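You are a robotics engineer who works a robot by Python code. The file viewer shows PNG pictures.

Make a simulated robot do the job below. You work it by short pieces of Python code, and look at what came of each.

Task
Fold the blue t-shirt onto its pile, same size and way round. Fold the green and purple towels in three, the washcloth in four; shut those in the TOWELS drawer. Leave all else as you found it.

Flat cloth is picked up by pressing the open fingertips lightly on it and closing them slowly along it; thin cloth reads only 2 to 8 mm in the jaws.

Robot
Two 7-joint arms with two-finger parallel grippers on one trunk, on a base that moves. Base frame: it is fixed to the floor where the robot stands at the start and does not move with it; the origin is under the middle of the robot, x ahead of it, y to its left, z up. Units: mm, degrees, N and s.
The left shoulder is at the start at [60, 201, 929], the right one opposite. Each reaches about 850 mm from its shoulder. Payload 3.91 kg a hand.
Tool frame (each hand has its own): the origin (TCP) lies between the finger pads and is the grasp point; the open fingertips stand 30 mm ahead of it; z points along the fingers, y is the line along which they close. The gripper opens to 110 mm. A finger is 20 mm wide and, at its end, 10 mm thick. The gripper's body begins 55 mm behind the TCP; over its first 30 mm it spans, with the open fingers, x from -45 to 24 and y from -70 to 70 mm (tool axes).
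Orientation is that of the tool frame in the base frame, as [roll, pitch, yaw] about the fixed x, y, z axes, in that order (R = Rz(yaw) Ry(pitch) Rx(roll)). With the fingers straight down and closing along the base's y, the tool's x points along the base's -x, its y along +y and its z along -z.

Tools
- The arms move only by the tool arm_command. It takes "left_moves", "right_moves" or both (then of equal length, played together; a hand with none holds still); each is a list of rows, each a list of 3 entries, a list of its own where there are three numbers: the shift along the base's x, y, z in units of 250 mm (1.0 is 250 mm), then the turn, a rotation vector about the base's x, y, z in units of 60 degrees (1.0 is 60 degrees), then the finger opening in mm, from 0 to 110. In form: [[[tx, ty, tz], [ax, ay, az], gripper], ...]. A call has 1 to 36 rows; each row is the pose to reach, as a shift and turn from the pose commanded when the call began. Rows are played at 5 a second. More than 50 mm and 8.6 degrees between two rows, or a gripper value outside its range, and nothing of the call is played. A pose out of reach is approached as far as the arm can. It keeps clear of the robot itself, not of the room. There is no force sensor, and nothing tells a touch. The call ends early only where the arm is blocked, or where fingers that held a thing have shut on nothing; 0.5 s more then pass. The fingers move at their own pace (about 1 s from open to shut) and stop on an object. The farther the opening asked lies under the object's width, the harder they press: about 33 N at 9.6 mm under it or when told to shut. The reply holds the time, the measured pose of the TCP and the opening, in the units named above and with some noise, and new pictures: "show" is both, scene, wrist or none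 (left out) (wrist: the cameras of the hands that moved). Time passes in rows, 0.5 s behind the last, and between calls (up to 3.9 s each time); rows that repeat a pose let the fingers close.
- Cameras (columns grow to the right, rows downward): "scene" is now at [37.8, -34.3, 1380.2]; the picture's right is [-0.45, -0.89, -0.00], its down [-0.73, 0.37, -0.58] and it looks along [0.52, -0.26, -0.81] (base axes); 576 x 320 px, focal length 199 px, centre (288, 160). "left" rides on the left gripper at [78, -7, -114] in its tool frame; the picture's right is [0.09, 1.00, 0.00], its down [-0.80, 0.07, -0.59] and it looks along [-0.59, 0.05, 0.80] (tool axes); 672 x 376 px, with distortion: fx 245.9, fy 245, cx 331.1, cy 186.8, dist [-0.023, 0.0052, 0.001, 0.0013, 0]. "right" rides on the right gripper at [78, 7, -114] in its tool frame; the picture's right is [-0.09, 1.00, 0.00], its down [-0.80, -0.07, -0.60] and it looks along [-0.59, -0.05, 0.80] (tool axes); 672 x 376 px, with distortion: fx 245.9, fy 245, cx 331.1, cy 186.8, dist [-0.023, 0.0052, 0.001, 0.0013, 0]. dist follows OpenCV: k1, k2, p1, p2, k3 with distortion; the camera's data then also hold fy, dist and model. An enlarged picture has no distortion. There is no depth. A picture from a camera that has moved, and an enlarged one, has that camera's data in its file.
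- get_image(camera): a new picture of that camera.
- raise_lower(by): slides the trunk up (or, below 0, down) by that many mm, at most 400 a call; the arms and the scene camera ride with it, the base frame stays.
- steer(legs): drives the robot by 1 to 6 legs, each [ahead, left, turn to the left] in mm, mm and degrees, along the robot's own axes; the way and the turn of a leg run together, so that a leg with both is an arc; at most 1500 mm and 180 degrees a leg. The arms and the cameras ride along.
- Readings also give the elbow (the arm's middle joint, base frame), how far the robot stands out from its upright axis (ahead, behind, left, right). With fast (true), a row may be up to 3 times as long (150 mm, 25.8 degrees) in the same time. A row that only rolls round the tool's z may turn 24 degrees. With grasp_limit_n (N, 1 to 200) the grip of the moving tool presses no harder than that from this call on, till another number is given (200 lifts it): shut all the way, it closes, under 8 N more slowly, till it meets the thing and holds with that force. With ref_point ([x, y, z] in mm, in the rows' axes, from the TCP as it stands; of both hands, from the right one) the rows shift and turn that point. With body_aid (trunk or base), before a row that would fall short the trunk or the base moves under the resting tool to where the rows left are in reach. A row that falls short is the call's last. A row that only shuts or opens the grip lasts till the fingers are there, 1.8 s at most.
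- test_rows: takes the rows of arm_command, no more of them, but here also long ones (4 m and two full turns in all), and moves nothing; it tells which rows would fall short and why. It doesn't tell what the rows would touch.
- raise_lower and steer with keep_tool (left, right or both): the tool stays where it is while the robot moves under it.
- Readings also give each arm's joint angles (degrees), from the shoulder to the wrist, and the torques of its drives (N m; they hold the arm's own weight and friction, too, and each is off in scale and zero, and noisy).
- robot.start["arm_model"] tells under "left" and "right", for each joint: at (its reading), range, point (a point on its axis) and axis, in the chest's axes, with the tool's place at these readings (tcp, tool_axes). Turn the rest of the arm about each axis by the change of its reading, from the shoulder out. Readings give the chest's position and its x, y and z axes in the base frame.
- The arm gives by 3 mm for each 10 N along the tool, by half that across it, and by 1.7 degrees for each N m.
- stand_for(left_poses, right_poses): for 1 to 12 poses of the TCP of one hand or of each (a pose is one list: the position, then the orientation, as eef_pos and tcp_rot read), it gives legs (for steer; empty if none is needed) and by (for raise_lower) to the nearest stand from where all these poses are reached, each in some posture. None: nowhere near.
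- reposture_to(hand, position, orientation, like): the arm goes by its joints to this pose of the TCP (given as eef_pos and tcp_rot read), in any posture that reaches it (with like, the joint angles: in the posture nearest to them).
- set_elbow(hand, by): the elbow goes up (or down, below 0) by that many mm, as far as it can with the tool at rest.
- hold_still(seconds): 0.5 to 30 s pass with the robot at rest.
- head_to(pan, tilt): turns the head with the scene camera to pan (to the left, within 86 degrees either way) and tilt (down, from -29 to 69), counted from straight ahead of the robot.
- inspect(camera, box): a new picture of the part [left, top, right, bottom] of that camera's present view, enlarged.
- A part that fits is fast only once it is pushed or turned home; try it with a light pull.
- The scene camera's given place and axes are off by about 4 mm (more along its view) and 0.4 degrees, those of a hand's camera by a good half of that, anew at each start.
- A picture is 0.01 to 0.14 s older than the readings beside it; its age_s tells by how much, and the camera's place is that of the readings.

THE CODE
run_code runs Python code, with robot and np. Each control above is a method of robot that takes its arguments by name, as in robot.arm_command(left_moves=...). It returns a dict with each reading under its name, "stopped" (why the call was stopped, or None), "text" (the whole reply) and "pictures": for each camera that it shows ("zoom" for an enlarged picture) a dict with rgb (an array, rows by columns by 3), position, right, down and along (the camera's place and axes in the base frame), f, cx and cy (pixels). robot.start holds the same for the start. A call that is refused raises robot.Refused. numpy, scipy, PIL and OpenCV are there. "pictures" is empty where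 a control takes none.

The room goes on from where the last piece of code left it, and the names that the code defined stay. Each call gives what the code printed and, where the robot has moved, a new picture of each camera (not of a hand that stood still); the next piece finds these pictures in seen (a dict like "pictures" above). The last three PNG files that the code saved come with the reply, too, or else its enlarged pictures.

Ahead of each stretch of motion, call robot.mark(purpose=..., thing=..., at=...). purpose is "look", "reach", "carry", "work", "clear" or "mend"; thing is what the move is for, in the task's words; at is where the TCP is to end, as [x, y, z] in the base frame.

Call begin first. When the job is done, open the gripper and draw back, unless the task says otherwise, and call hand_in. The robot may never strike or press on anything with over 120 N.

Request:
begin()

```text
The code runs in /workdir/runs/start0.
time: 0.0
left_eef_pos: [470.4, -51.8, 910.1]
left_tcp_rot: [-180.0, -0.1, -179.9]
left_grip_width: 110.0
left_joint angles: [-38.6, 44.3, -3.8, 75.0, -14.1, 73.2, 41.3]
left_joint torques: [-4.35, -15.28, 1.58, -6.03, -0.1, -0.17, -0.04]
left_elbow: [245.0, 146.0, 1206.0]
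right_eef_pos: [338.8, -351.3, 913.5]
right_tcp_rot: [179.9, -0.1, 180.0]
right_grip_width: 110.0
right_joint angles: [9.0, -1.0, -6.0, 111.1, -21.3, 66.0, -6.9]
right_joint torques: [-1.68, -5.49, 2.45, -5.63, 0.04, 0.01, 0.01]
right_elbow: [54.0, -316.0, 1246.0]
trunk travel left (down, up): [-373.0, 217.0]
robot x, y, heading: [-1.4, 0.5, -0.1]
stands out: [520.0, 290.0, 300.0, 420.0]
chest position: [1.4, -0.9, 928.3]
chest axes: [[1.0, 0.0, -0.0015], [0.0, 1.0, 0.001], [0.0015, -0.001, 1.0]]
head pan, tilt: [-26.6, 54.4]
at 0 s; pictures: scene, right, left
```

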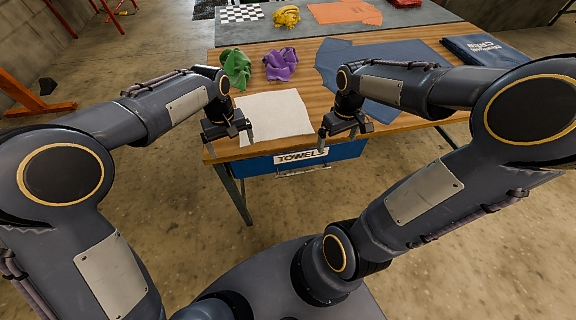

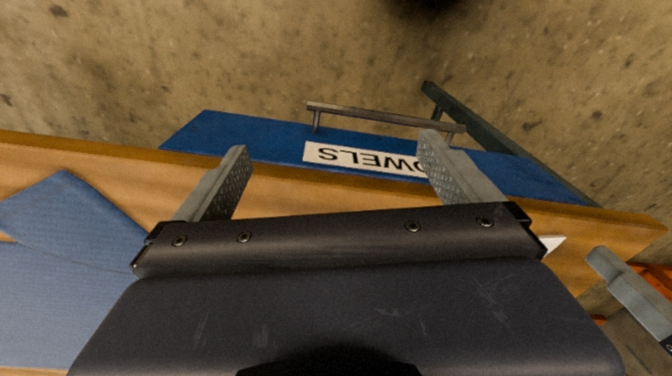

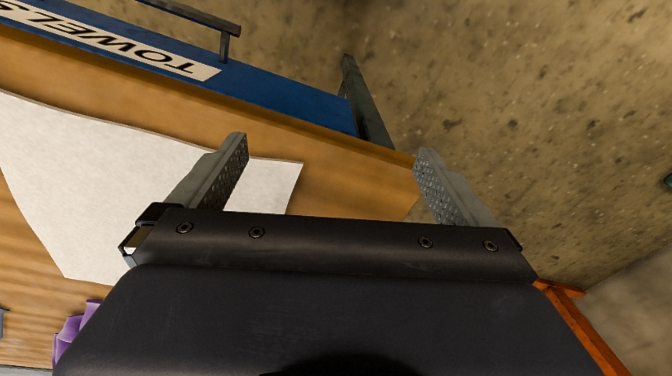

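```python
import numpy as np, cv2, json
from PIL import Image
print(robot.start.keys())
print({k:v for k,v in robot.start.items() if k not in ('pictures','text')})
p=robot.start['pictures']['scene']
print({k:v for k,v in p.items() if k!='rgb'})
r=robot.inspect(camera='scene',box=[190,20,380,190])
Image.fromarray(r['pictures']['zoom']['rgb']).save('z1.png')
print({k:v for k,v in r['pictures']['zoom'].items() if k!='rgb'}, r['pictures']['zoom']['rgb'].shape)
r2=robot.inspect(camera='scene',box=[300,0,560,150])
Image.fromarray(r2['pictures']['zoom']['rgb']).save('z2.png')
print(r2['text'])
```

```text
dict_keys(['stopped', 'text', 'time', 'left_eef_pos', 'left_tcp_rot', 'left_grip_width', 'left_joint angles', 'left_joint torques', 'left_elbow', 'right_eef_pos', 'right_tcp_rot', 'right_grip_width', 'right_joint angles', 'right_joint torques', 'right_elbow', 'trunk travel left (down, up)', 'robot x, y, heading', 'stands out', 'chest position', 'chest axes', 'head pan, tilt', 'pictures', 'arm_model'])
{'stopped': None, 'time': 0.0, 'left_eef_pos': [470.4, -51.8, 910.1], 'left_tcp_rot': [-180.0, -0.1, -179.9], 'left_grip_width': 110.0, 'left_joint angles': [-38.6, 44.3, -3.8, 75.0, -14.1, 73.2, 41.3], 'left_joint torques': [-4.35, -15.28, 1.58, -6.03, -0.1, -0.17, -0.04], 'left_elbow': [245.0, 146.0, 1206.0], 'right_eef_pos': [338.8, -351.3, 913.5], 'right_tcp_rot': [179.9, -0.1, 180.0], 'right_grip_width': 110.0, 'right_joint angles': [9.0, -1.0, -6.0, 111.1, -21.3, 66.0, -6.9], 'right_joint torques': [-1.68, -5.49, 2.45, -5.63, 0.04, 0.01, 0.01], 'right_elbow': [54.0, -316.0, 1246.0], 'trunk travel left (down, up)': [-373.0, 217.0], 'robot x, y, heading': [-1.4, 0.5, -0.1], 'stands out': [520.0, 290.0, 300.0, 420.0], 'chest position': [1.4, -0.9, 928.3], 'chest axes': [[1.0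, 0.0, -0.0015], [0.0, 1.0, 0.001], [0.0015, -0.001, 1.0]], 'head pan, tilt': [-26.6, 54.4], 'arm_model': {'left': {'at': [-38.59, 44.32, -3.76, 74.98, -14.11, 73.23, 41.29], 'range': [[-129.0, 129.0], [-84.0, 118.0], [-147.0, 147.0], [2.0, 152.0], [-164.0, 164.0], [-115.0, 115.0], [-172.0, 172.0]], 'point': [[58.8, 147.0, -151.0], [58.6, 202.3, 0.1], [113.8, 185.8, 83.5], [242.7, 147.1, 278.1], [314.7, 84.1, 249.5], [467.5, -49.8, 188.5], [467.5, -49.9, 118.5]], 'axis': [[-0.0014, 0.3438, 0.939], [0.6242, 0.7339, -0.2678], [-0.5448, 0.1632, -0.8225], [0.5861, 0.7756, -0.2343], [-0.7205, 0.6312, 0.2873], [0.6588, 0.7523, -0.0007], [-0.0005, 0.0014, 1.0]], 'slides': [False, False, False, False, False, False, False], 'tcp': [467.6, -50.1, -16.5], 'tool_axes': [[-1.0, -0.0015, -0.0005], [-0.0015, 1.0, -0.0014], [0.0005, -0.0014, -1.0]]}, 'right': {'at': [9.02, -0.99, -5.96, 111.1, -21.3, 66.02, -6.92], 'range': [[-129.0, 129.0], [-84.0, 118.0], [-147.0, 147.0], [2.0, 152.0], [-164.0, 164.0], [-115.0, 115.0], [-172.0, 172.0]], 'point': [[58.8, -145.5, -150.7], [58.6, -200.5, 0.5], [56.7, -234.9, 95.9], [52.3, -315.2, 318.4], [143.0, -326.2, 278.0], [335.6, -349.5, 192.1], [335.7, -349.5, 122.1]], 'axis': [[0.0014, 0.342, -0.9397], [0.1562, 0.9281, 0.338], [-0.0184, -0.3394, 0.9405], [0.258, 0.9072, 0.3324], [0.9079, -0.1099, -0.4046], [0.1203, 0.9927, 0.0002], [0.002, -0.0001, -1.0]], 'slides': [False, False, False, False, False, False, False], 'tcp': [336.0, -349.5, -12.9], 'tool_axes': [[-1.0, -0.0002, -0.002], [-0.0002, 1.0, -0.0001], [0.002, -0.0001, -1.0]]}}}
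{'position': array([  37.8,  -34.3, 1380.2]), 'right': array([-4.485e-01, -8.938e-01, -2.000e-04]), 'down': array([-0.7278,  0.3653, -0.5805]), 'along': array([ 0.5189, -0.2602, -0.8143]), 'f': 198.7, 'cx': 288.0, 'cy': 160.0, 'age_s': 0.027}
{'position': array([  37.8,  -34.3, 1380.2]), 'right': array([-4.485e-01, -8.938e-01, -2.000e-04]), 'down': array([-0.7278,  0.3653, -0.5805]), 'along': array([ 0.5189, -0.2602, -0.8143]), 'f': 374.0, 'cx': 293.6, 'cy': 263.5, 'age_s': 0.027} (320, 576, 3)
2.13 times; it has an f, cx and cy of its own
at 0 s; pictures: z1.png, z2.png
```

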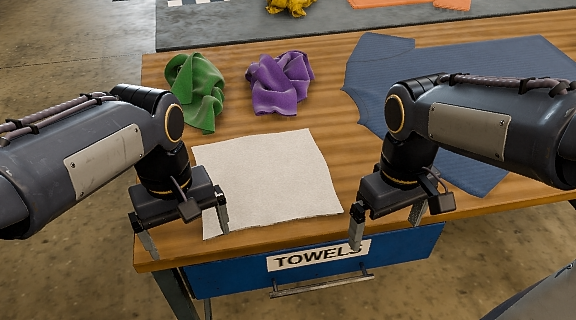

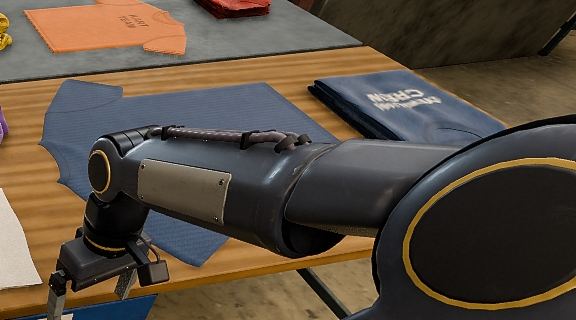

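```python
from scipy.spatial.transform import Rotation as Rot
def ray(p,u,v):
    if 'dist' in p and p.get('dist') is not None:
        K=np.array([[p['f'],0,p['cx']],[0,p.get('fy',p['f']),p['cy']],[0,0,1]])
        x,y=cv2.undistortPoints(np.array([[[u,v]]],float),K,np.array(p['dist'],float))[0,0]
    else:
        x=(u-p['cx'])/p['f']; y=(v-p['cy'])/p.get('fy',p['f'])
    d=np.array(p['along'])+x*np.array(p['right'])+y*np.array(p['down'])
    return np.array(p['position'],float), d/np.linalg.norm(d)
def onz(p,u,v,z):
    o,d=ray(p,u,v); return o+d*(z-o[2])/d[2]
def proj(p,X):
    X=np.atleast_2d(np.array(X,float))-np.array(p['position'])
    x=X@np.array(p['right']);y=X@np.array(p['down']);z=X@np.array(p['along'])
    x=x/z;y=y/z
    if p.get('dist') is not None:
        k1,k2,p1,p2,k3=p['dist'];r2=x*x+y*y
        f=1+k1*r2+k2*r2**2+k3*r2**3
        x,y=x*f+2*p1*x*y+p2*(r2+2*x*x),y*f+p1*(r2+2*y*y)+2*p2*x*y
    return np.stack([p['f']*x+p['cx'],p.get('fy',p['f'])*y+p['cy']],-1), z
def tri(*obs):
    A=np.zeros((3,3));b=np.zeros(3);rs=[]
    for p,u,v in obs:
        o,d=ray(p,u,v);M=np.eye(3)-np.outer(d,d);A+=M;b+=M@o;rs.append((o,M))
    X=np.linalg.solve(A,b)
    return X.round(1),[round(float(np.linalg.norm(M@(X-o))),1) for o,M in rs]
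def save(p,name,s=1):
    im=p['rgb'] if isinstance(p,dict) else p
    if s!=1: im=cv2.resize(im,None,fx=s,fy=s,interpolation=cv2.INTER_CUBIC)
    Image.fromarray(im).save(name)
S0=robot.start['pictures']
for k in S0: print(k,{a:b for a,b in S0[k].items() if a!='rgb'})
za=robot.inspect(camera='scene',box=[195,115,300,175])['pictures']['zoom']; save(za,'a.png',2)
zb=robot.inspect(camera='scene',box=[265,115,370,185])['pictures']['zoom']; save(zb,'b.png',2)
save(S0['left'],'c.png',2)
```

```text
scene {'position': array([  37.8,  -34.3, 1380.2]), 'right': array([-4.485e-01, -8.938e-01, -2.000e-04]), 'down': array([-0.7278,  0.3653, -0.5805]), 'along': array([ 0.5189, -0.2602, -0.8143]), 'f': 198.7, 'cx': 288.0, 'cy': 160.0, 'age_s': 0.027}
right {'position': array([ 261.9, -344.9, 1027.9]), 'right': array([0.0889, 0.996 , 0.0016]), 'down': array([ 0.8024, -0.0725,  0.5924]), 'along': array([ 0.5901, -0.0514, -0.8057]), 'f': 245.9, 'cx': 331.1, 'cy': 186.8, 'fy': 245.0, 'dist': array([-0.023 ,  0.0052,  0.001 ,  0.0013,  0.    ]), 'model': 'radial', 'age_s': 0.022}
left {'position': array([ 393.4,  -59.1, 1025.4]), 'right': array([-0.0885,  0.9961,  0.001 ]), 'down': array([0.8034, 0.0707, 0.5913]), 'along': array([ 0.5889,  0.0531, -0.8065]), 'f': 245.9, 'cx': 331.1, 'cy': 186.8, 'fy': 245.0, 'dist': array([-0.023 ,  0.0052,  0.001 ,  0.0013,  0.    ]), 'model': 'radial', 'age_s': 0.028}
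at 0 s; pictures: a.png, b.png, c.png
```

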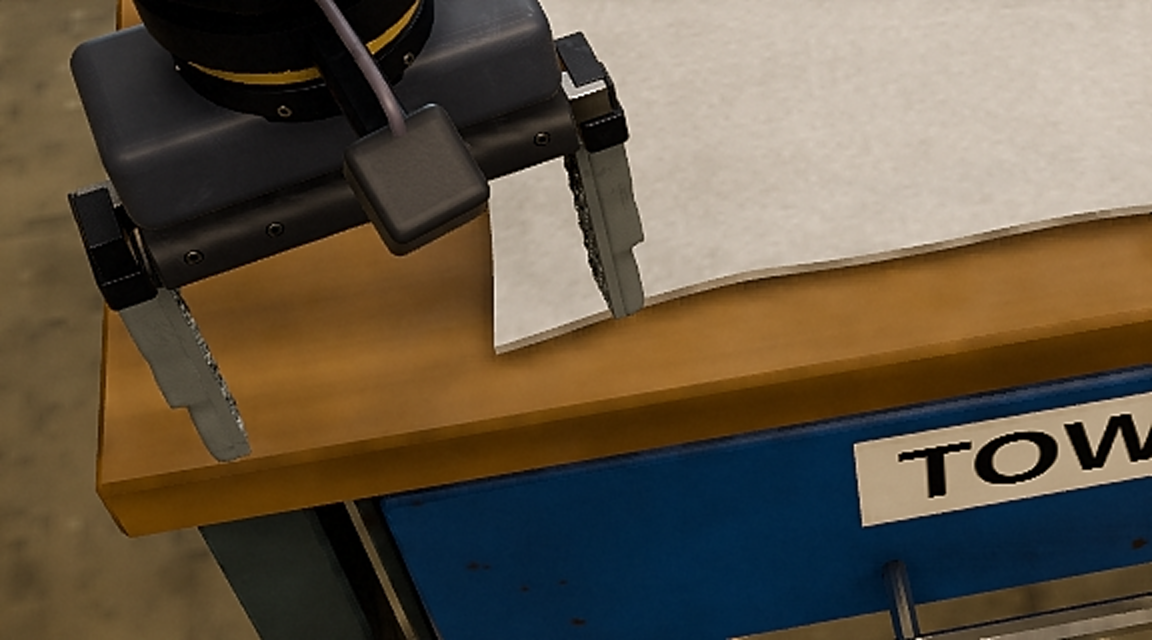

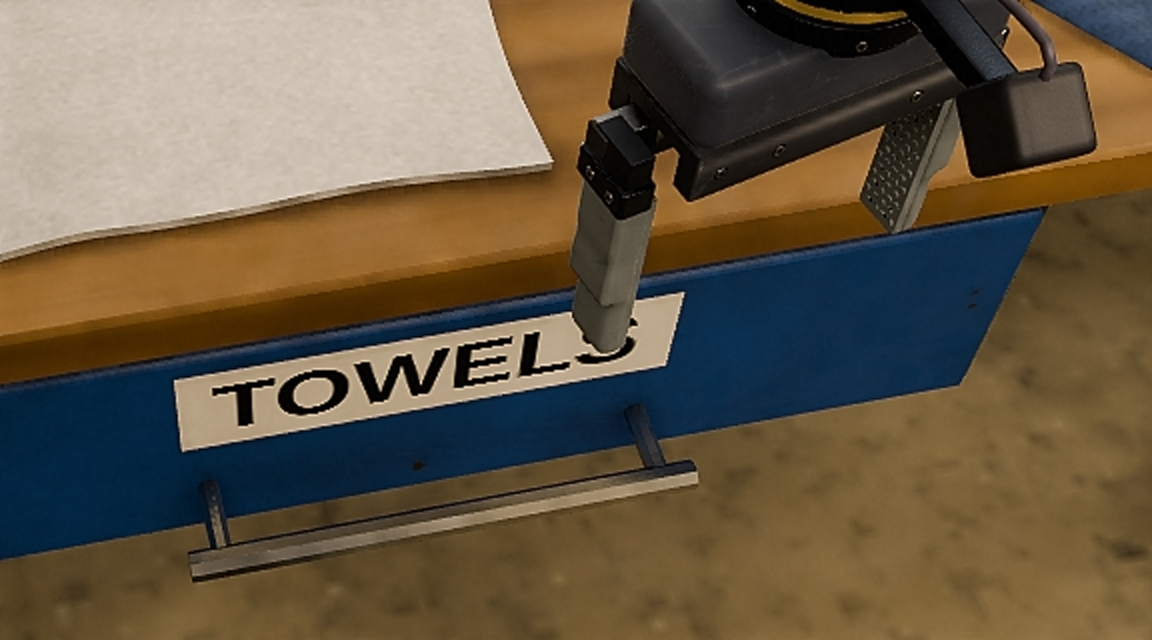

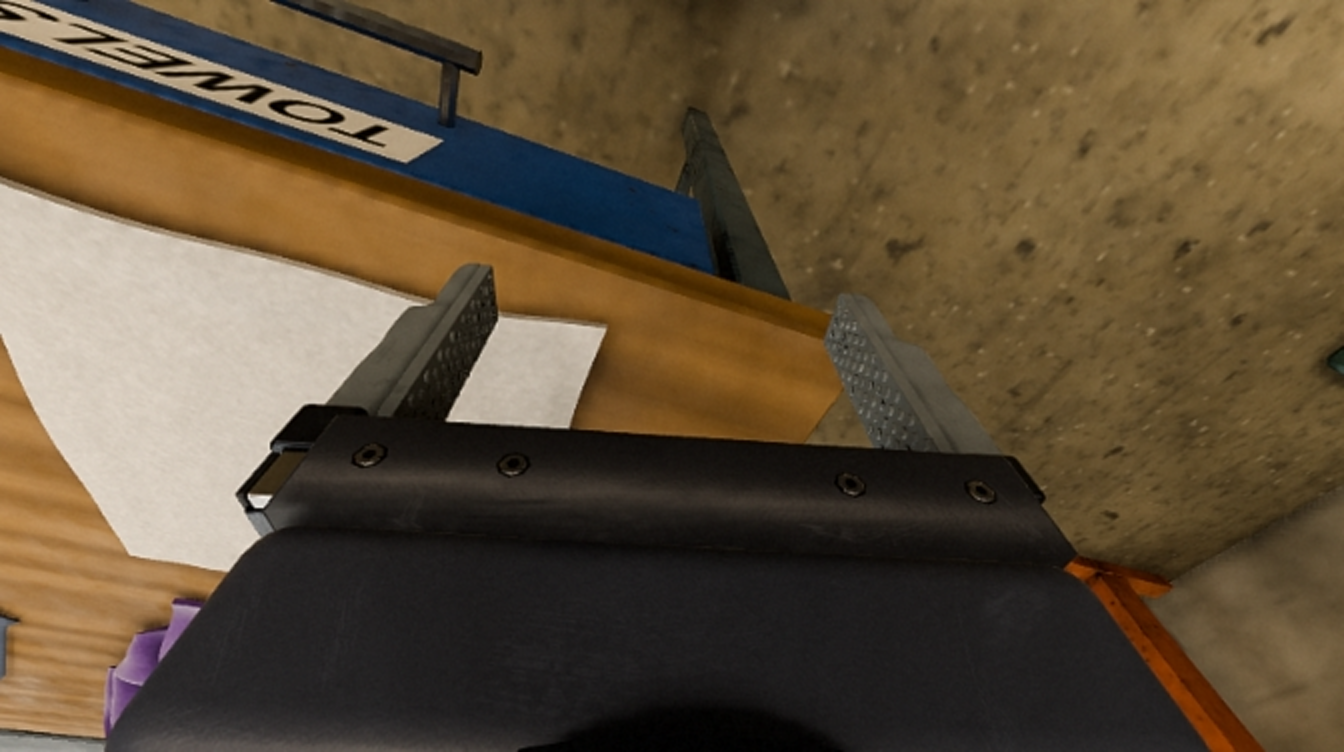

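```python
L=S0['left'];Rr=S0['right']
print('wash corner',tri((za,495/2,349/2),(L,606/2,325/2)))
print('label TL',tri((za,853/2,444/2),(L,407/2,162/2)))
print('label BL',tri((za,863/2,526/2),(L,443/2,140/2)))
print('label TR',tri((zb,685/2,292/2),(Rr,303,161)))
print('label BR',tri((zb,667/2,365/2),(Rr,305.5,141.5)))
print('handle L',tri((zb,190/2,566/2),(L,480/2,63/2),(Rr,465,128)))
print('handle R',tri((zb,696/2,472/2),(Rr,307,105.5)))
print('drawer TR',tri((zb,1047/2,207/2),(Rr,158,149)))
print('drawer BR',tri((zb,960/2,384/2),(Rr,204,110)))
print('wash corner2',tri((zb,552/2,162/2),(Rr,565,236)))
z1=r['pictures']['zoom'];z2=r2['pictures']['zoom']
print('wash far R',tri((z1,308,128),(L,130/2,555/2)))
save(Rr,'a.png',2)
```

```text
wash corner (array([505.3, -77.1, 839. ]), [3.4, 3.4])
label TL (array([ 463.8, -183.7,  768.8]), [3.8, 3.8])
label BL (array([ 462.6, -183.7,  718.7]), [3.7, 3.7])
label TR (array([ 392. , -386.4,  799.6]), [0.2, 0.2])
label BR (array([ 393.9, -388.6,  746.7]), [0.7, 0.7])
handle L (array([ 421.4, -165.6,  694.1]), [5.3, 4.2, 3.0])
handle R (array([ 357.8, -384.7,  715. ]), [2.1, 2.1])
drawer TR (array([ 363.4, -544.5,  797.7]), [6.2, 6.2])
drawer BR (array([ 358.6, -537.6,  685. ]), [4.5, 4.5])
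wash corner2 (array([ 338.7, -269.3,  973.5]), [6.6, 6.6])
wash far R (array([ 758.5, -436.7,  810.8]), [0.6, 0.6])
at 0 s; pictures: a.png
```

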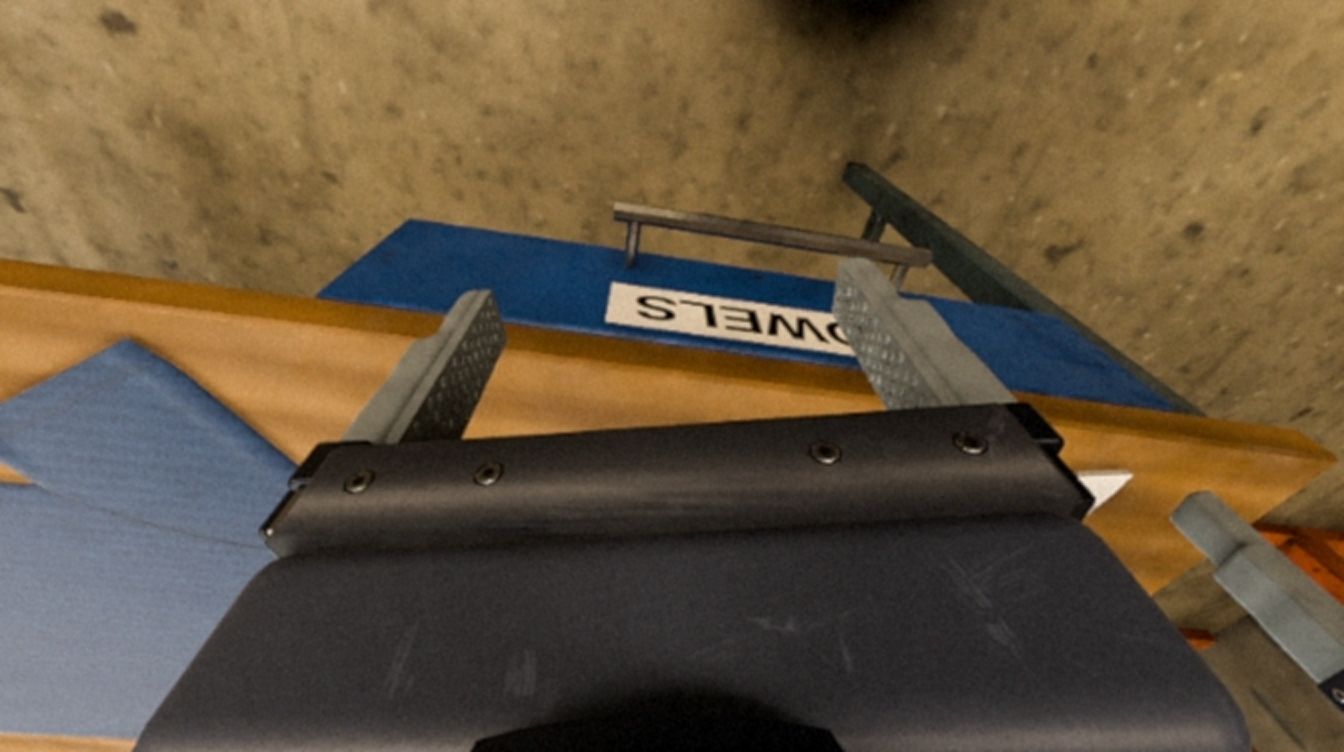

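```python
print('wash corner',tri((Rr,1131/2,474/2),(L,606/2,325/2)), tri((Rr,1131/2,474/2),(L,606/2,325/2),(za,495/2,349/2)))
print('label TR',tri((Rr,303,161),(zb,685/2,292/2)))
print('handle L',tri((L,480/2,63/2),(Rr,931/2,258/2)))
print('handle post L',tri((L,447/2,125/2),(zb,208/2,483/2)))
print('table corner',tri((Rr,1336/2,460/2),(za,97/2,485/2)))
zl=robot.inspect(camera='left',box=[0,0,224,125])['pictures']['zoom']; save(zl,'a.png',2)
zr=robot.inspect(camera='right',box=[280,80,504,205])['pictures']['zoom']; save(zr,'b.png',2)
zr2=robot.inspect(camera='right',box=[500,180,672,280])['pictures']['zoom']; save(zr2,'c.png',2)
print(zl['rgb'].shape)
```

```text
wash corner (array([515.3, -75.1, 822.6]), [0.2, 0.2]) (array([513.9, -78. , 825.8]), [1.5, 3.3, 4.0])
label TR (array([ 392. , -386.4,  799.6]), [0.2, 0.2])
handle L (array([ 422.4, -162.2,  690.9]), [0.8, 0.8])
handle post L (array([ 460.6, -193. ,  687.9]), [4.8, 4.8])
table corner (array([520.5,  51.5, 821.1]), [3.0, 3.0])
(378, 672, 3)
at 0 s; pictures: a.png, b.png, c.png
```

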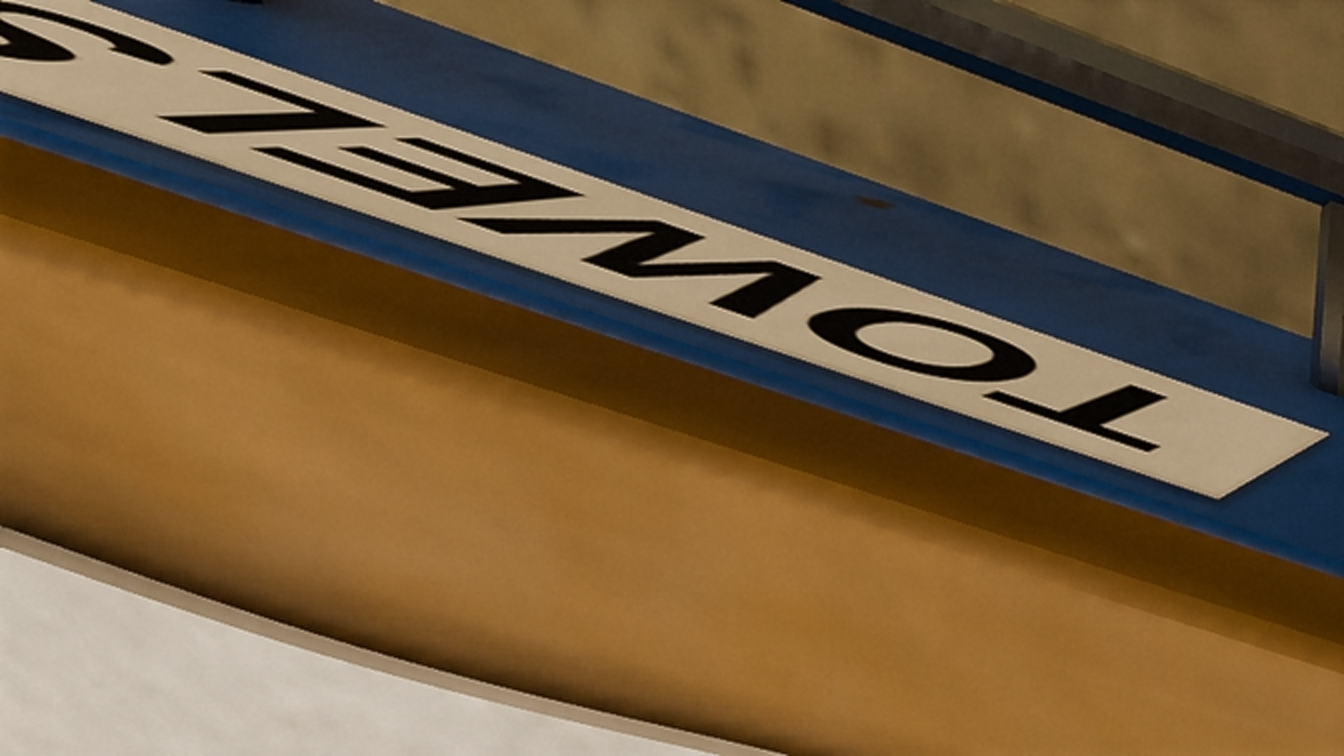

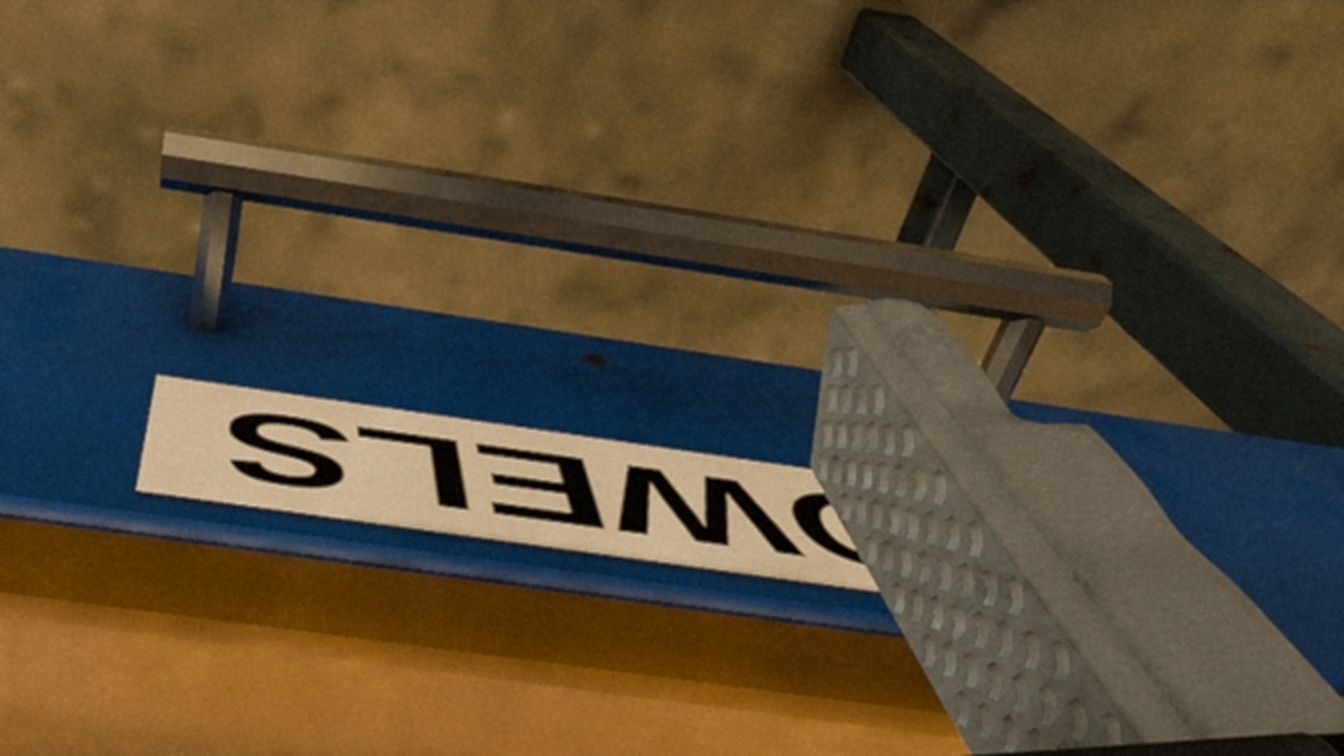

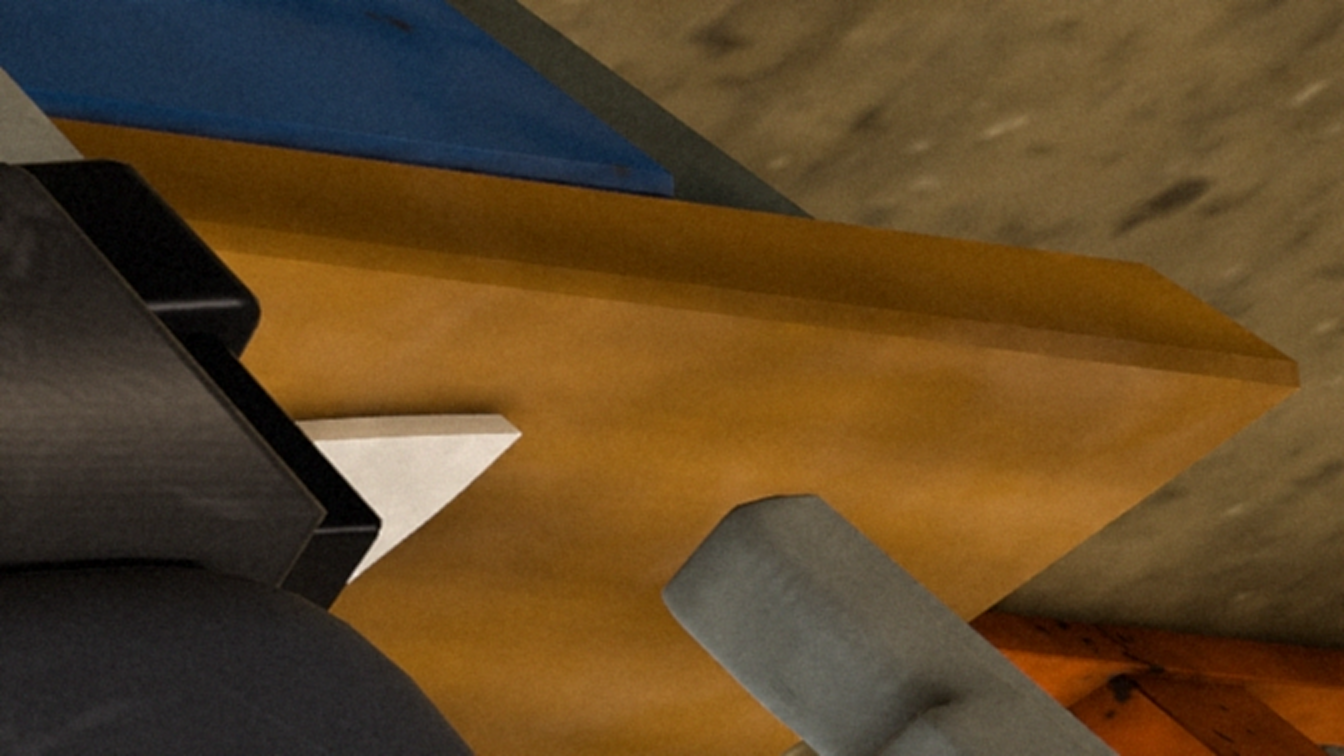

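```python
print('wash top corner',tri((zr2,521/2,435/2),(L,606/2,326/2)))
print('rust',tri((zl,872/2,203/2),(zr,594/2,359/2)),tri((zl,872/2,203/2),(zr,594/2,359/2),(zb,419/2,465/2)))
print('L corner',tri((zl,160/2,117/2),(zr,465/2,507/2)))
print('E corner',tri((zl,435/2,209/2),(zr,603/2,526/2)))
ZT=819
def ortho(pics,x0,x1,y0,y1,z,s=1.0,frame=None,grid=100):
    # rows: x decreasing downward ; cols: y decreasing rightward (frame=(origin,ang))
    xs=np.arange(x1,x0,-1/s); ys=np.arange(y1,y0,-1/s)
    X,Y=np.meshgrid(xs,ys,indexing='ij')
    if frame is not None:
        o,a=frame;c,sn=np.cos(np.radians(a)),np.sin(np.radians(a))
        X,Y=o[0]+c*X-sn*Y,o[1]+sn*X+c*Y
    P=np.stack([X.ravel(),Y.ravel(),np.full(X.size,z)],-1)
    out=np.zeros(X.shape+(3,),np.uint8);best=np.zeros(X.shape)
    for p in pics:
        uv,zz=proj(p,P);h,w=p['rgb'].shape[:2]
        u=uv[:,0].reshape(X.shape).astype(np.float32);v=uv[:,1].reshape(X.shape).astype(np.float32)
        ok=(u>=1)&(u<w-2)&(v>=1)&(v<h-2)&(zz.reshape(X.shape)>0)
        im=cv2.remap(p['rgb'],u,v,cv2.INTER_CUBIC)
        m=ok&(p['f']>best); out[m]=im[m];best[m]=p['f']
    if grid:
        ov=out.copy()
        for gx in range(int(np.ceil(x0/grid))*grid,int(x1)+1,grid):
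            rr=int(round((x1-gx)*s));cv2.line(ov,(0,rr),(out.shape[1],rr),(255,255,0),1)
        for gy in range(int(np.ceil(y0/grid))*grid,int(y1)+1,grid):
            cc=int(round((y1-gy)*s));cv2.line(ov,(cc,0),(cc,out.shape[0]),(255,255,0),1)
        out=cv2.addWeighted(ov,0.3,out,0.7,0)
        for gx in range(int(np.ceil(x0/grid))*grid,int(x1)+1,grid):
            rr=int(round((x1-gx)*s));cv2.putText(out,str(gx),(2,rr-2),cv2.FONT_HERSHEY_SIMPLEX,0.4,(255,255,255),1)
        for gy in range(int(np.ceil(y0/grid))*grid,int(y1)+1,grid):
            cc=int(round((y1-gy)*s));cv2.putText(out,str(gy),(cc+2,12),cv2.FONT_HERSHEY_SIMPLEX,0.4,(255,255,255),1)
    return out
def tiles(box,nx,ny,cam='scene'):
    l,t,rr,b=box;out=[]
    for i in range(nx):
        for j in range(ny):
            bx=[l+(rr-l)*i/nx-2,t+(b-t)*j/ny-2,l+(rr-l)*(i+1)/nx+2,t+(b-t)*(j+1)/ny+2]
            W,H=(576,320) if cam=='scene' else (672,376)
            bx=[int(max(0,bx[0])),int(max(0,bx[1])),int(min(W,bx[2])),int(min(H,bx[3]))]
            out.append(robot.inspect(camera=cam,box=bx)['pictures']['zoom'])
    return out
T0=tiles([190,0,576,190],3,3)
save(ortho(T0,-100,1400,-1900,200,ZT,0.65),'a.png')
```

```text
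wash top corner (array([515.1, -75. , 823.8]), [0.2, 0.2])
rust (array([ 434.3, -283.9,  675.1]), [0.1, 0.1]) (array([ 433.6, -286.3,  677.7]), [3.5, 2.1, 5.3])
L corner (array([ 421.1, -325.8,  767.4]), [0.8, 0.8])
E corner (array([ 430.8, -296.1,  762.6]), [0.3, 0.3])
at 0 s; pictures: a.png
```

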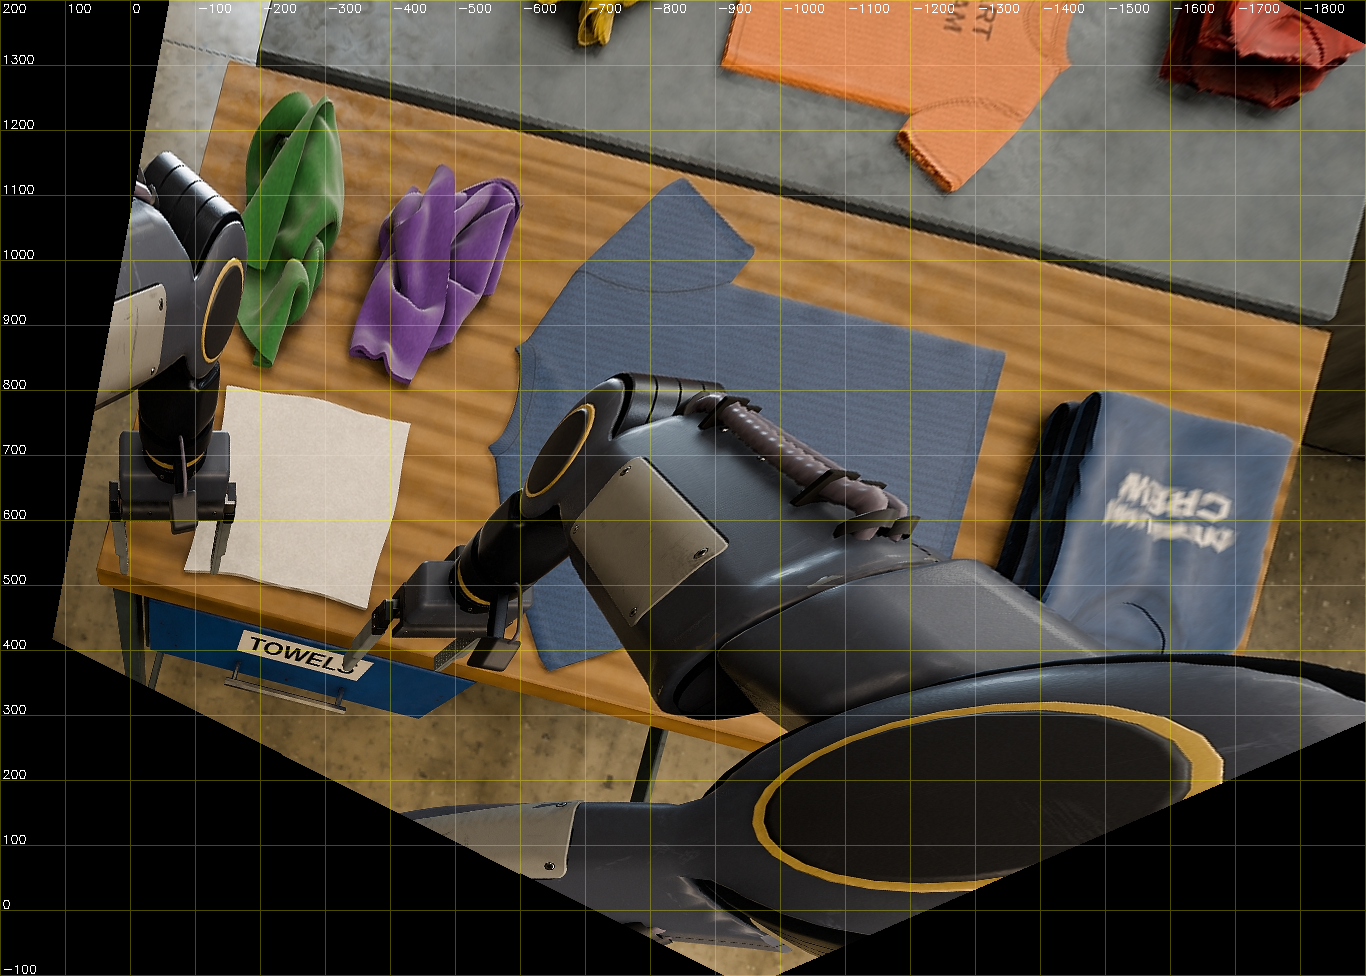

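```python
FR=(np.array([520.,51.]),-14.2)
save(ortho(T0,-100,900,-1850,100,ZT,0.7,frame=FR),'a.png')
zp=robot.inspect(camera='scene',box=[432,20,540,80])['pictures']['zoom']; save(zp,'b.png',2)
zq=robot.inspect(camera='scene',box=[150,170,420,320])['pictures']['zoom']; save(zq,'c.png',2)
```

```text
at 0 s; pictures: a.png, b.png, c.png
```

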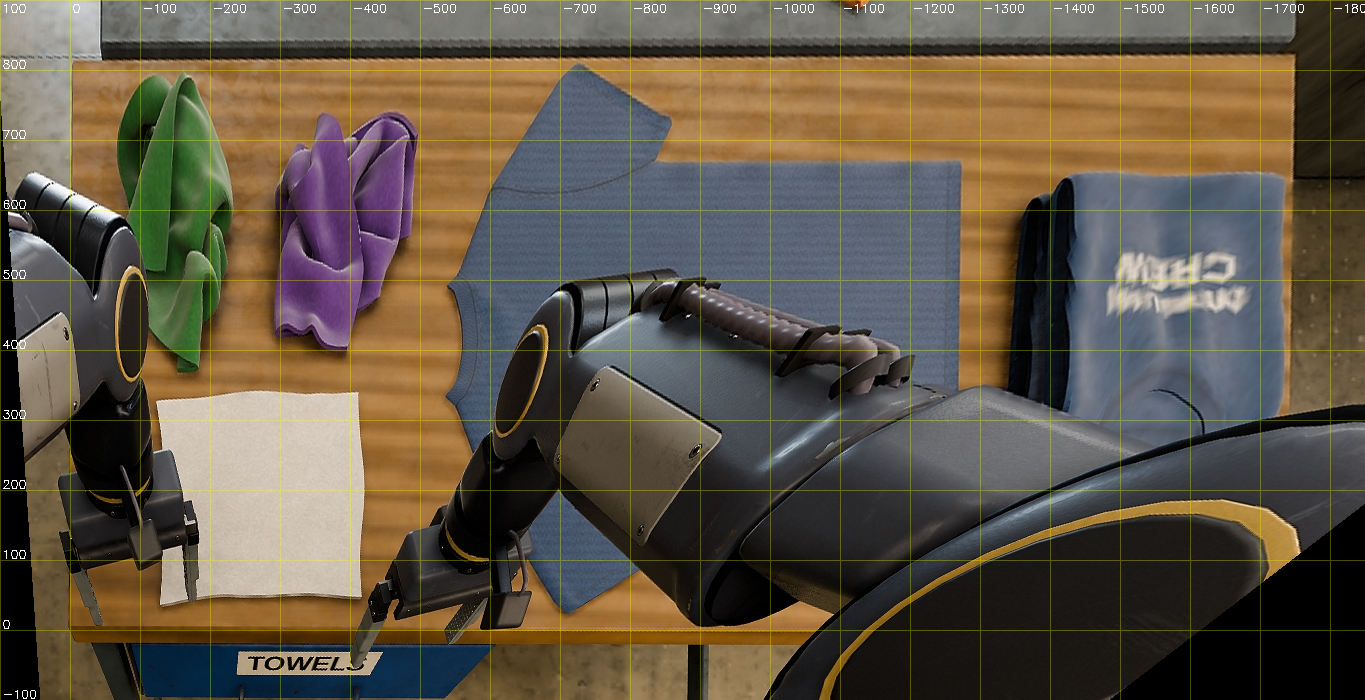

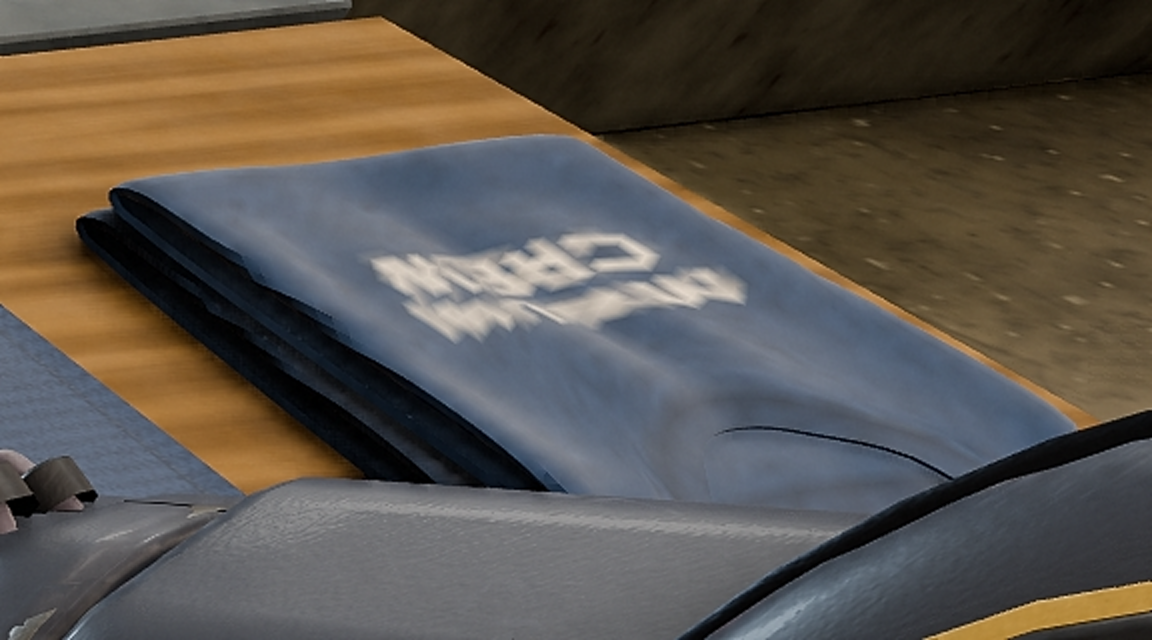

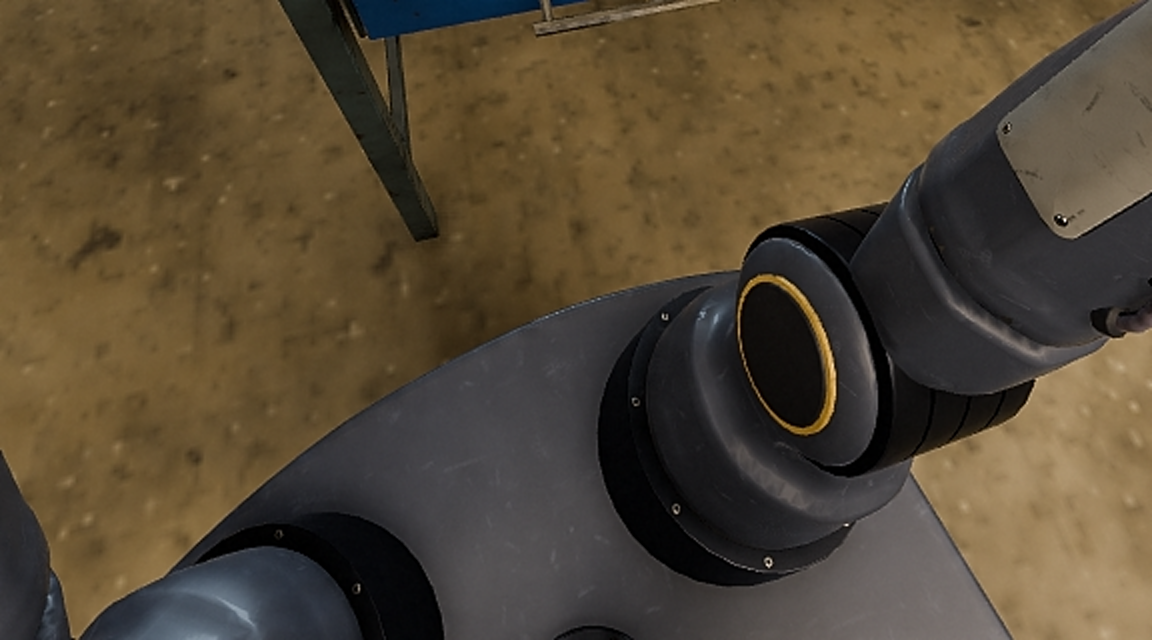

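```python
TA=np.radians(FR[1]); RT=np.array([[np.cos(TA),-np.sin(TA),0],[np.sin(TA),np.cos(TA),0],[0,0,1]]); OT=np.array([520.,51.,0])
def T2B(p): return RT@np.array(p,float)+OT
def B2T(p): return RT.T@(np.array(p,float)-OT)
for z in (760,800,840):
    print(z,[onz(zq,u/2,v/2,z).round() for u,v in [(200,545),(380,400),(560,315),(735,270),(915,480),(1005,635)]])
print('floor blob',[onz(Rr,u/2,v/2,z).round() for z in (0,100) for u,v in [(790,5),(850,20),(910,10)]])
print('robot in table',B2T([0,0,0]))
def rpy(R): return Rot.from_matrix(R).as_euler('xyz',degrees=True).round(2).tolist()
RD=np.diag([-1.,1,-1])
def Rtool(yaw=0,tilt=0,roll=0):
    # table frame: fingers down, closing along b turned by yaw; tilt: fingers lean along the yawed a-axis; roll: lean along yawed b-axis
    return RT@Rot.from_euler('z',yaw,degrees=True).as_matrix()@Rot.from_euler('y',-tilt,degrees=True).as_matrix()@Rot.from_euler('x',roll,degrees=True).as_matrix()@RD
for a in (450,550,650,750):
  for tilt in (0,30,50):
    try:
        s=robot.stand_for(left_poses=[list(T2B([a,-780,850]))+rpy(Rtool(0,tilt))],right_poses=[list(T2B([a-100,-1250,850]))+rpy(Rtool(0,tilt))])
        print(a,tilt,s['text'])
    except Exception as e: print(a,tilt,e)
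```

```text
760 [array([150., 171., 760.]), array([176.,  49., 760.]), array([171., -79., 760.]), array([ 142., -203.,  760.]), array([ -16., -235.,  760.]), array([-100., -232.,  760.])]
800 [array([143., 158., 800.]), array([167.,  44., 800.]), array([162., -76., 800.]), array([ 135., -192.,  800.]), array([ -13., -222.,  800.]), array([ -91., -219.,  800.])]
840 [array([136., 145., 840.]), array([158.,  39., 840.]), array([154., -73., 840.]), array([ 129., -181.,  840.]), array([  -9., -209.,  840.]), array([ -82., -206.,  840.])]
floor blob [array([ 263., -128.,    0.]), array([292., -24.,   0.]), array([286.,  76.,   0.]), array([ 263., -149.,  100.]), array([289., -55., 100.]), array([284.,  35., 100.])]
robot in table [-491.60090527 -177.0015535     0.        ]
450 0 legs: [[375.0, -675.0, 0.0]]
by: 200.0
450 30 legs: [[300.0, -600.0, 0.0]]
by: 200.0
450 50 legs: [[150.0, -675.0, 0.0]]
by: 0.0
550 0 legs: [[375.0, -750.0, 0.0]]
by: 200.0
550 30 legs: [[375.0, -675.0, 0.0]]
by: 200.0
550 50 legs: [[375.0, -600.0, 0.0]]
by: 200.0
650 0 legs: [[375.0, -825.0, 0.0], [0.0, 0.0, -15.0]]
by: 200.0
650 30 legs: [[375.0, -675.0, 0.0], [0.0, 0.0, -15.0]]
by: 200.0
650 50 legs: [[375.0, -750.0, 0.0]]
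by: 200.0
750 0 legs: None
by: None
750 30 legs: [[375.0, -825.0, 0.0], [0.0, 0.0, -15.0]]
by: 200.0
750 50 legs: [[375.0, -750.0, 0.0], [0.0, 0.0, -15.0]]
by: 200.0
at 0 s; pictures: scene
```

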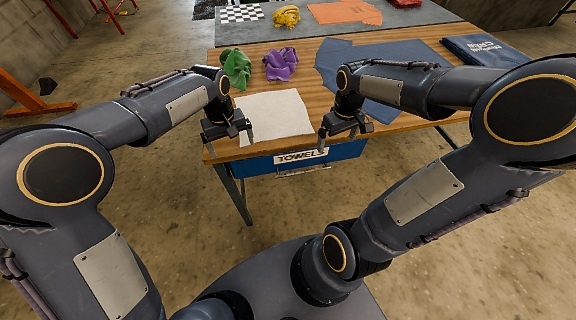

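```python
def q(lp=None,rp=None):
    kw={}
    if lp: kw['left_poses']=lp
    if rp: kw['right_poses']=rp
    s=robot.stand_for(**kw)
    t=s['text'].replace('\n',' ')
    if s.get('legs'):
        l=s['legs'][0]; t+='  -> table %s'%B2T([l[0],l[1],0]).round()
    return t
for P in ([1300,900,850],[1500,900,850],[-1000,900,850],[300,1500,850],[300,1900,850],[900,700,850],[1000,700,850],[1100,700,850]):
    print(P,q([P+[180,0,180]]))
for a in (300,350,400,450,500,550,600,650,700,750):
    print(a,q([list(T2B([a,-100,850]))+rpy(Rtool(0,0))],[list(T2B([a,-500,850]))+rpy(Rtool(0,0))]))
```

```text
[1300, 900, 850] legs: [[825.0, 450.0, 0.0]] by: 0.0  -> table [198. 462.   0.]
[1500, 900, 850] legs: [[975.0, 525.0, 0.0]] by: 0.0  -> table [325. 571.   0.]
[-1000, 900, 850] legs: [[-600.0, 525.0, 0.0]] by: 0.0  -> table [-1202.   185.     0.]
[300, 1500, 850] legs: [[75.0, 825.0, 0.0]] by: 0.0  -> table [-621.  641.    0.]
[300, 1900, 850] legs: [[225.0, 1200.0, 0.0]] by: 0.0  -> table [-568. 1042.    0.]
[900, 700, 850] legs: [[375.0, 300.0, 0.0]] by: 0.0  -> table [-202.  206.    0.]
[1000, 700, 850] legs: [[450.0, 375.0, 0.0]] by: 0.0  -> table [-147.  297.    0.]
[1100, 700, 850] legs: [[600.0, 375.0, 0.0]] by: 0.0  -> table [ -2. 334.   0.]
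300 legs: [[225.0, -75.0, 0.0], [0.0, 0.0, -15.0]] by: 0.0  -> table [-255. -195.    0.]
350 legs: [[225.0, -225.0, 0.0], [0.0, 0.0, -15.0]] by: 100.0  -> table [-218. -340.    0.]
400 legs: [[300.0, -225.0, 0.0], [0.0, 0.0, -15.0]] by: 200.0  -> table [-146. -322.    0.]
450 legs: [[375.0, -300.0, 0.0]] by: 200.0  -> table [ -54. -376.    0.]
500 legs: [[450.0, -300.0, 0.0]] by: 200.0  -> table [  18. -357.    0.]
550 legs: [[450.0, -375.0, 0.0]] by: 200.0  -> table [  37. -430.    0.]
600 legs: [[450.0, -300.0, 0.0], [0.0, 0.0, -15.0]] by: 200.0  -> table [  18. -357.    0.]
650 legs: [[450.0, -300.0, 0.0], [0.0, 0.0, -15.0]] by: 200.0  -> table [  18. -357.    0.]
700 legs: None by: None
750 legs: None by: None
at 0 s; pictures: scene
```

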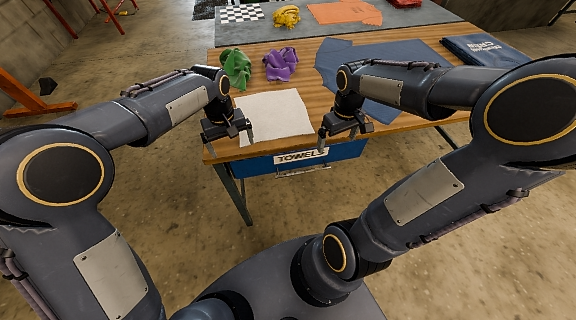

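```python
AM=robot.start['arm_model']
def fk(side,qd):
    m=AM[side];R=np.eye(3);t=np.zeros(3);pts=[];axs=[]
    for i in range(7):
        p=R@np.array(m['point'][i])+t; ax=R@np.array(m['axis'][i]); ax/=np.linalg.norm(ax)
        pts.append(p);axs.append(ax)
        Ri=Rot.from_rotvec(ax*np.radians(qd[i]-m['at'][i])).as_matrix()
        R=Ri@R; t=Ri@(t-p)+p
    return R@np.array(m['tcp'])+t, R@np.array(m['tool_axes']).T, np.array(pts), np.array(axs)
def jac(side,qd):
    p,R,pts,axs=fk(side,qd)
    return np.concatenate([np.cross(axs,p-pts).T,axs.T],0)
from scipy.optimize import least_squares
def ik(side,p,R,q0,w=0.02):
    rg=np.array(AM[side]['range'])
    def f(q):
        pp,RR,_,_=fk(side,q)
        return np.concatenate([pp-p,200*Rot.from_matrix(RR@R.T).as_rotvec(),w*(q-q0)])
    s=least_squares(f,np.clip(q0,rg[:,0]+3.1,rg[:,1]-3.1),bounds=(rg[:,0]+3,rg[:,1]-3))
    return s.x,np.linalg.norm(s.fun[:6])
def ikT(side,pT,yaw,tilt,stand,q0=None,zc=1145,roll=0):
    # stand=(a,b,heading) in table frame
    Rs=Rot.from_euler('z',stand[2],degrees=True).as_matrix()
    p=Rs.T@(np.array(pT,float)-np.array([stand[0],stand[1],zc])); R=Rs.T@RT.T@Rtool(yaw,tilt,roll)
    if q0 is None: q0=np.array(AM[side]['at'])
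    q,e=ik(side,p,R,np.array(q0,float)); return q.round(),round(e,1),fk(side,q)[2][3].round()
for st in [(-260,-990,0),(-200,-990,0)]:
    print(st)
    for p,y,t in [([55,-740,850],-30,0),([272,-740,1060],0,0),([490,-740,860],30,0),([490,-740,860],30,-25)]: print(' L',p,ikT('left',p,y,t,st))
    for p,y,t in [([170,-1250,850],0,0),([380,-1250,860],0,-30)]: print(' R',p,ikT('right',p,y,t,st))
for st in [(0,-990,0),(40,-990,0)]:
    print(st)
    for p,y,t in [([780,-745,850],0,20),([780,-745,850],0,30),([560,-740,1060],0,0),([340,-740,860],0,30)]: print(' L',p,ikT('left',p,y,t,st))
    for p,y,t in [([660,-1250,850],0,0),([450,-1250,860],0,30)]: print(' R',p,ikT('right',p,y,t,st))
```

```text
(-260, -990, 0)
 L [55, -740, 850] (array([ -6.,  48., -25., 130., -49.,   2.,   8.]), np.float64(0.0), array([308., 255., 222.]))
 L [272, -740, 1060] (array([ -6.,  36., -10.,  82., -16.,  63.,   6.]), np.float64(0.0), array([256., 277., 264.]))
 L [490, -740, 860] (array([  6.,  93.,  -7.,   5., -14.,  74.,  27.]), np.float64(34.0), array([394., 229., -27.]))
 L [490, -740, 860] (array([ 9., 92., -4.,  5., -6., 85., 24.]), np.float64(90.5), array([393., 246., -26.]))
 R [170, -1250, 850] (array([  2.,  50., -15., 107., -23.,  21.,  11.]), np.float64(0.0), array([ 319., -282.,  201.]))
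 R [380, -1250, 860] (array([  7.,  94.,  -3.,   5., -20., 103.,  -4.]), np.float64(32.6), array([ 393., -234.,  -35.]))
(-200, -990, 0)
 L [55, -740, 850] (array([-13.,  53., -37., 140., -39., -14.,  -2.]), np.float64(0.0), array([321., 215., 213.]))
 L [272, -740, 1060] (array([ -9.,  28., -12.,  97., -17.,  57.,   7.]), np.float64(0.0), array([212., 283., 290.]))
 L [490, -740, 860] (array([  5.,  85.,  -7.,  22., -13.,  72.,  28.]), np.float64(0.0), array([394., 241.,  18.]))
 L [490, -740, 860] (array([ 9., 92., -2.,  5., -8., 93., 24.]), np.float64(49.2), array([392., 250., -30.]))
 R [170, -1250, 850] (array([ -2.,  48., -21., 119., -21.,  11.,   8.]), np.float64(0.0), array([ 310., -269.,  216.]))
 R [380, -1250, 860] (array([  8.,  86.,  -4.,  24., -18.,  98.,  -2.]), np.float64(0.1), array([ 393., -251.,    8.]))
(0, -990, 0)
 L [780, -745, 850] (array([  7.,  95.,  -4.,   5., -15.,  57.,  -3.]), np.float64(8.5), array([393., 228., -40.]))
 L [780, -745, 850] (array([  7.,  86.,  -2.,  27., -20.,  36.,   1.]), np.float64(0.0), array([393., 249.,  11.]))
 L [560, -740, 1060] (array([ -5.,  40.,  -8.,  74., -16.,  66.,   5.]), np.float64(0.0), array([277., 274., 248.]))
 L [340, -740, 860] (array([ -9.,  58., -34., 142., -16., -49.,   6.]), np.float64(0.0), array([340., 223., 186.]))
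 R [660, -1250, 850] (array([  7.,  77.,  -3.,  40., -19.,  62.,   1.]), np.float64(0.0), array([ 385., -265.,   58.]))
 R [450, -1250, 860] (array([  3.,  50., -17., 122.,  -4., -25., -12.]), np.float64(0.0), array([ 316., -287.,  202.]))
(40, -990, 0)
 L [780, -745, 850] (array([  6.,  81.,  -3.,  34., -20.,  44.,   2.]), np.float64(0.0), array([391., 253.,  37.]))
 L [780, -745, 850] (array([  7.,  76.,  -3.,  49., -26.,  25.,   9.]), np.float64(0.0), array([384., 265.,  64.]))
 L [560, -740, 1060] (array([ -6.,  34., -10.,  85., -16.,  61.,   6.]), np.float64(0.0), array([248., 279., 270.]))
 L [340, -740, 860] (array([ -5.,  61., -34., 148., -16., -60.,   3.]), np.float64(0.0), array([353., 236., 163.]))
 R [660, -1250, 850] (array([  7.,  69.,  -5.,  57., -20.,  53.,   4.]), np.float64(0.0), array([ 373., -276.,  100.]))
 R [450, -1250, 860] (array([  6.,  49., -16., 130.,  -4., -31., -15.]), np.float64(0.0), array([ 311., -301.,  202.]))
at 0 s; pictures: none, as the robot has not moved
```

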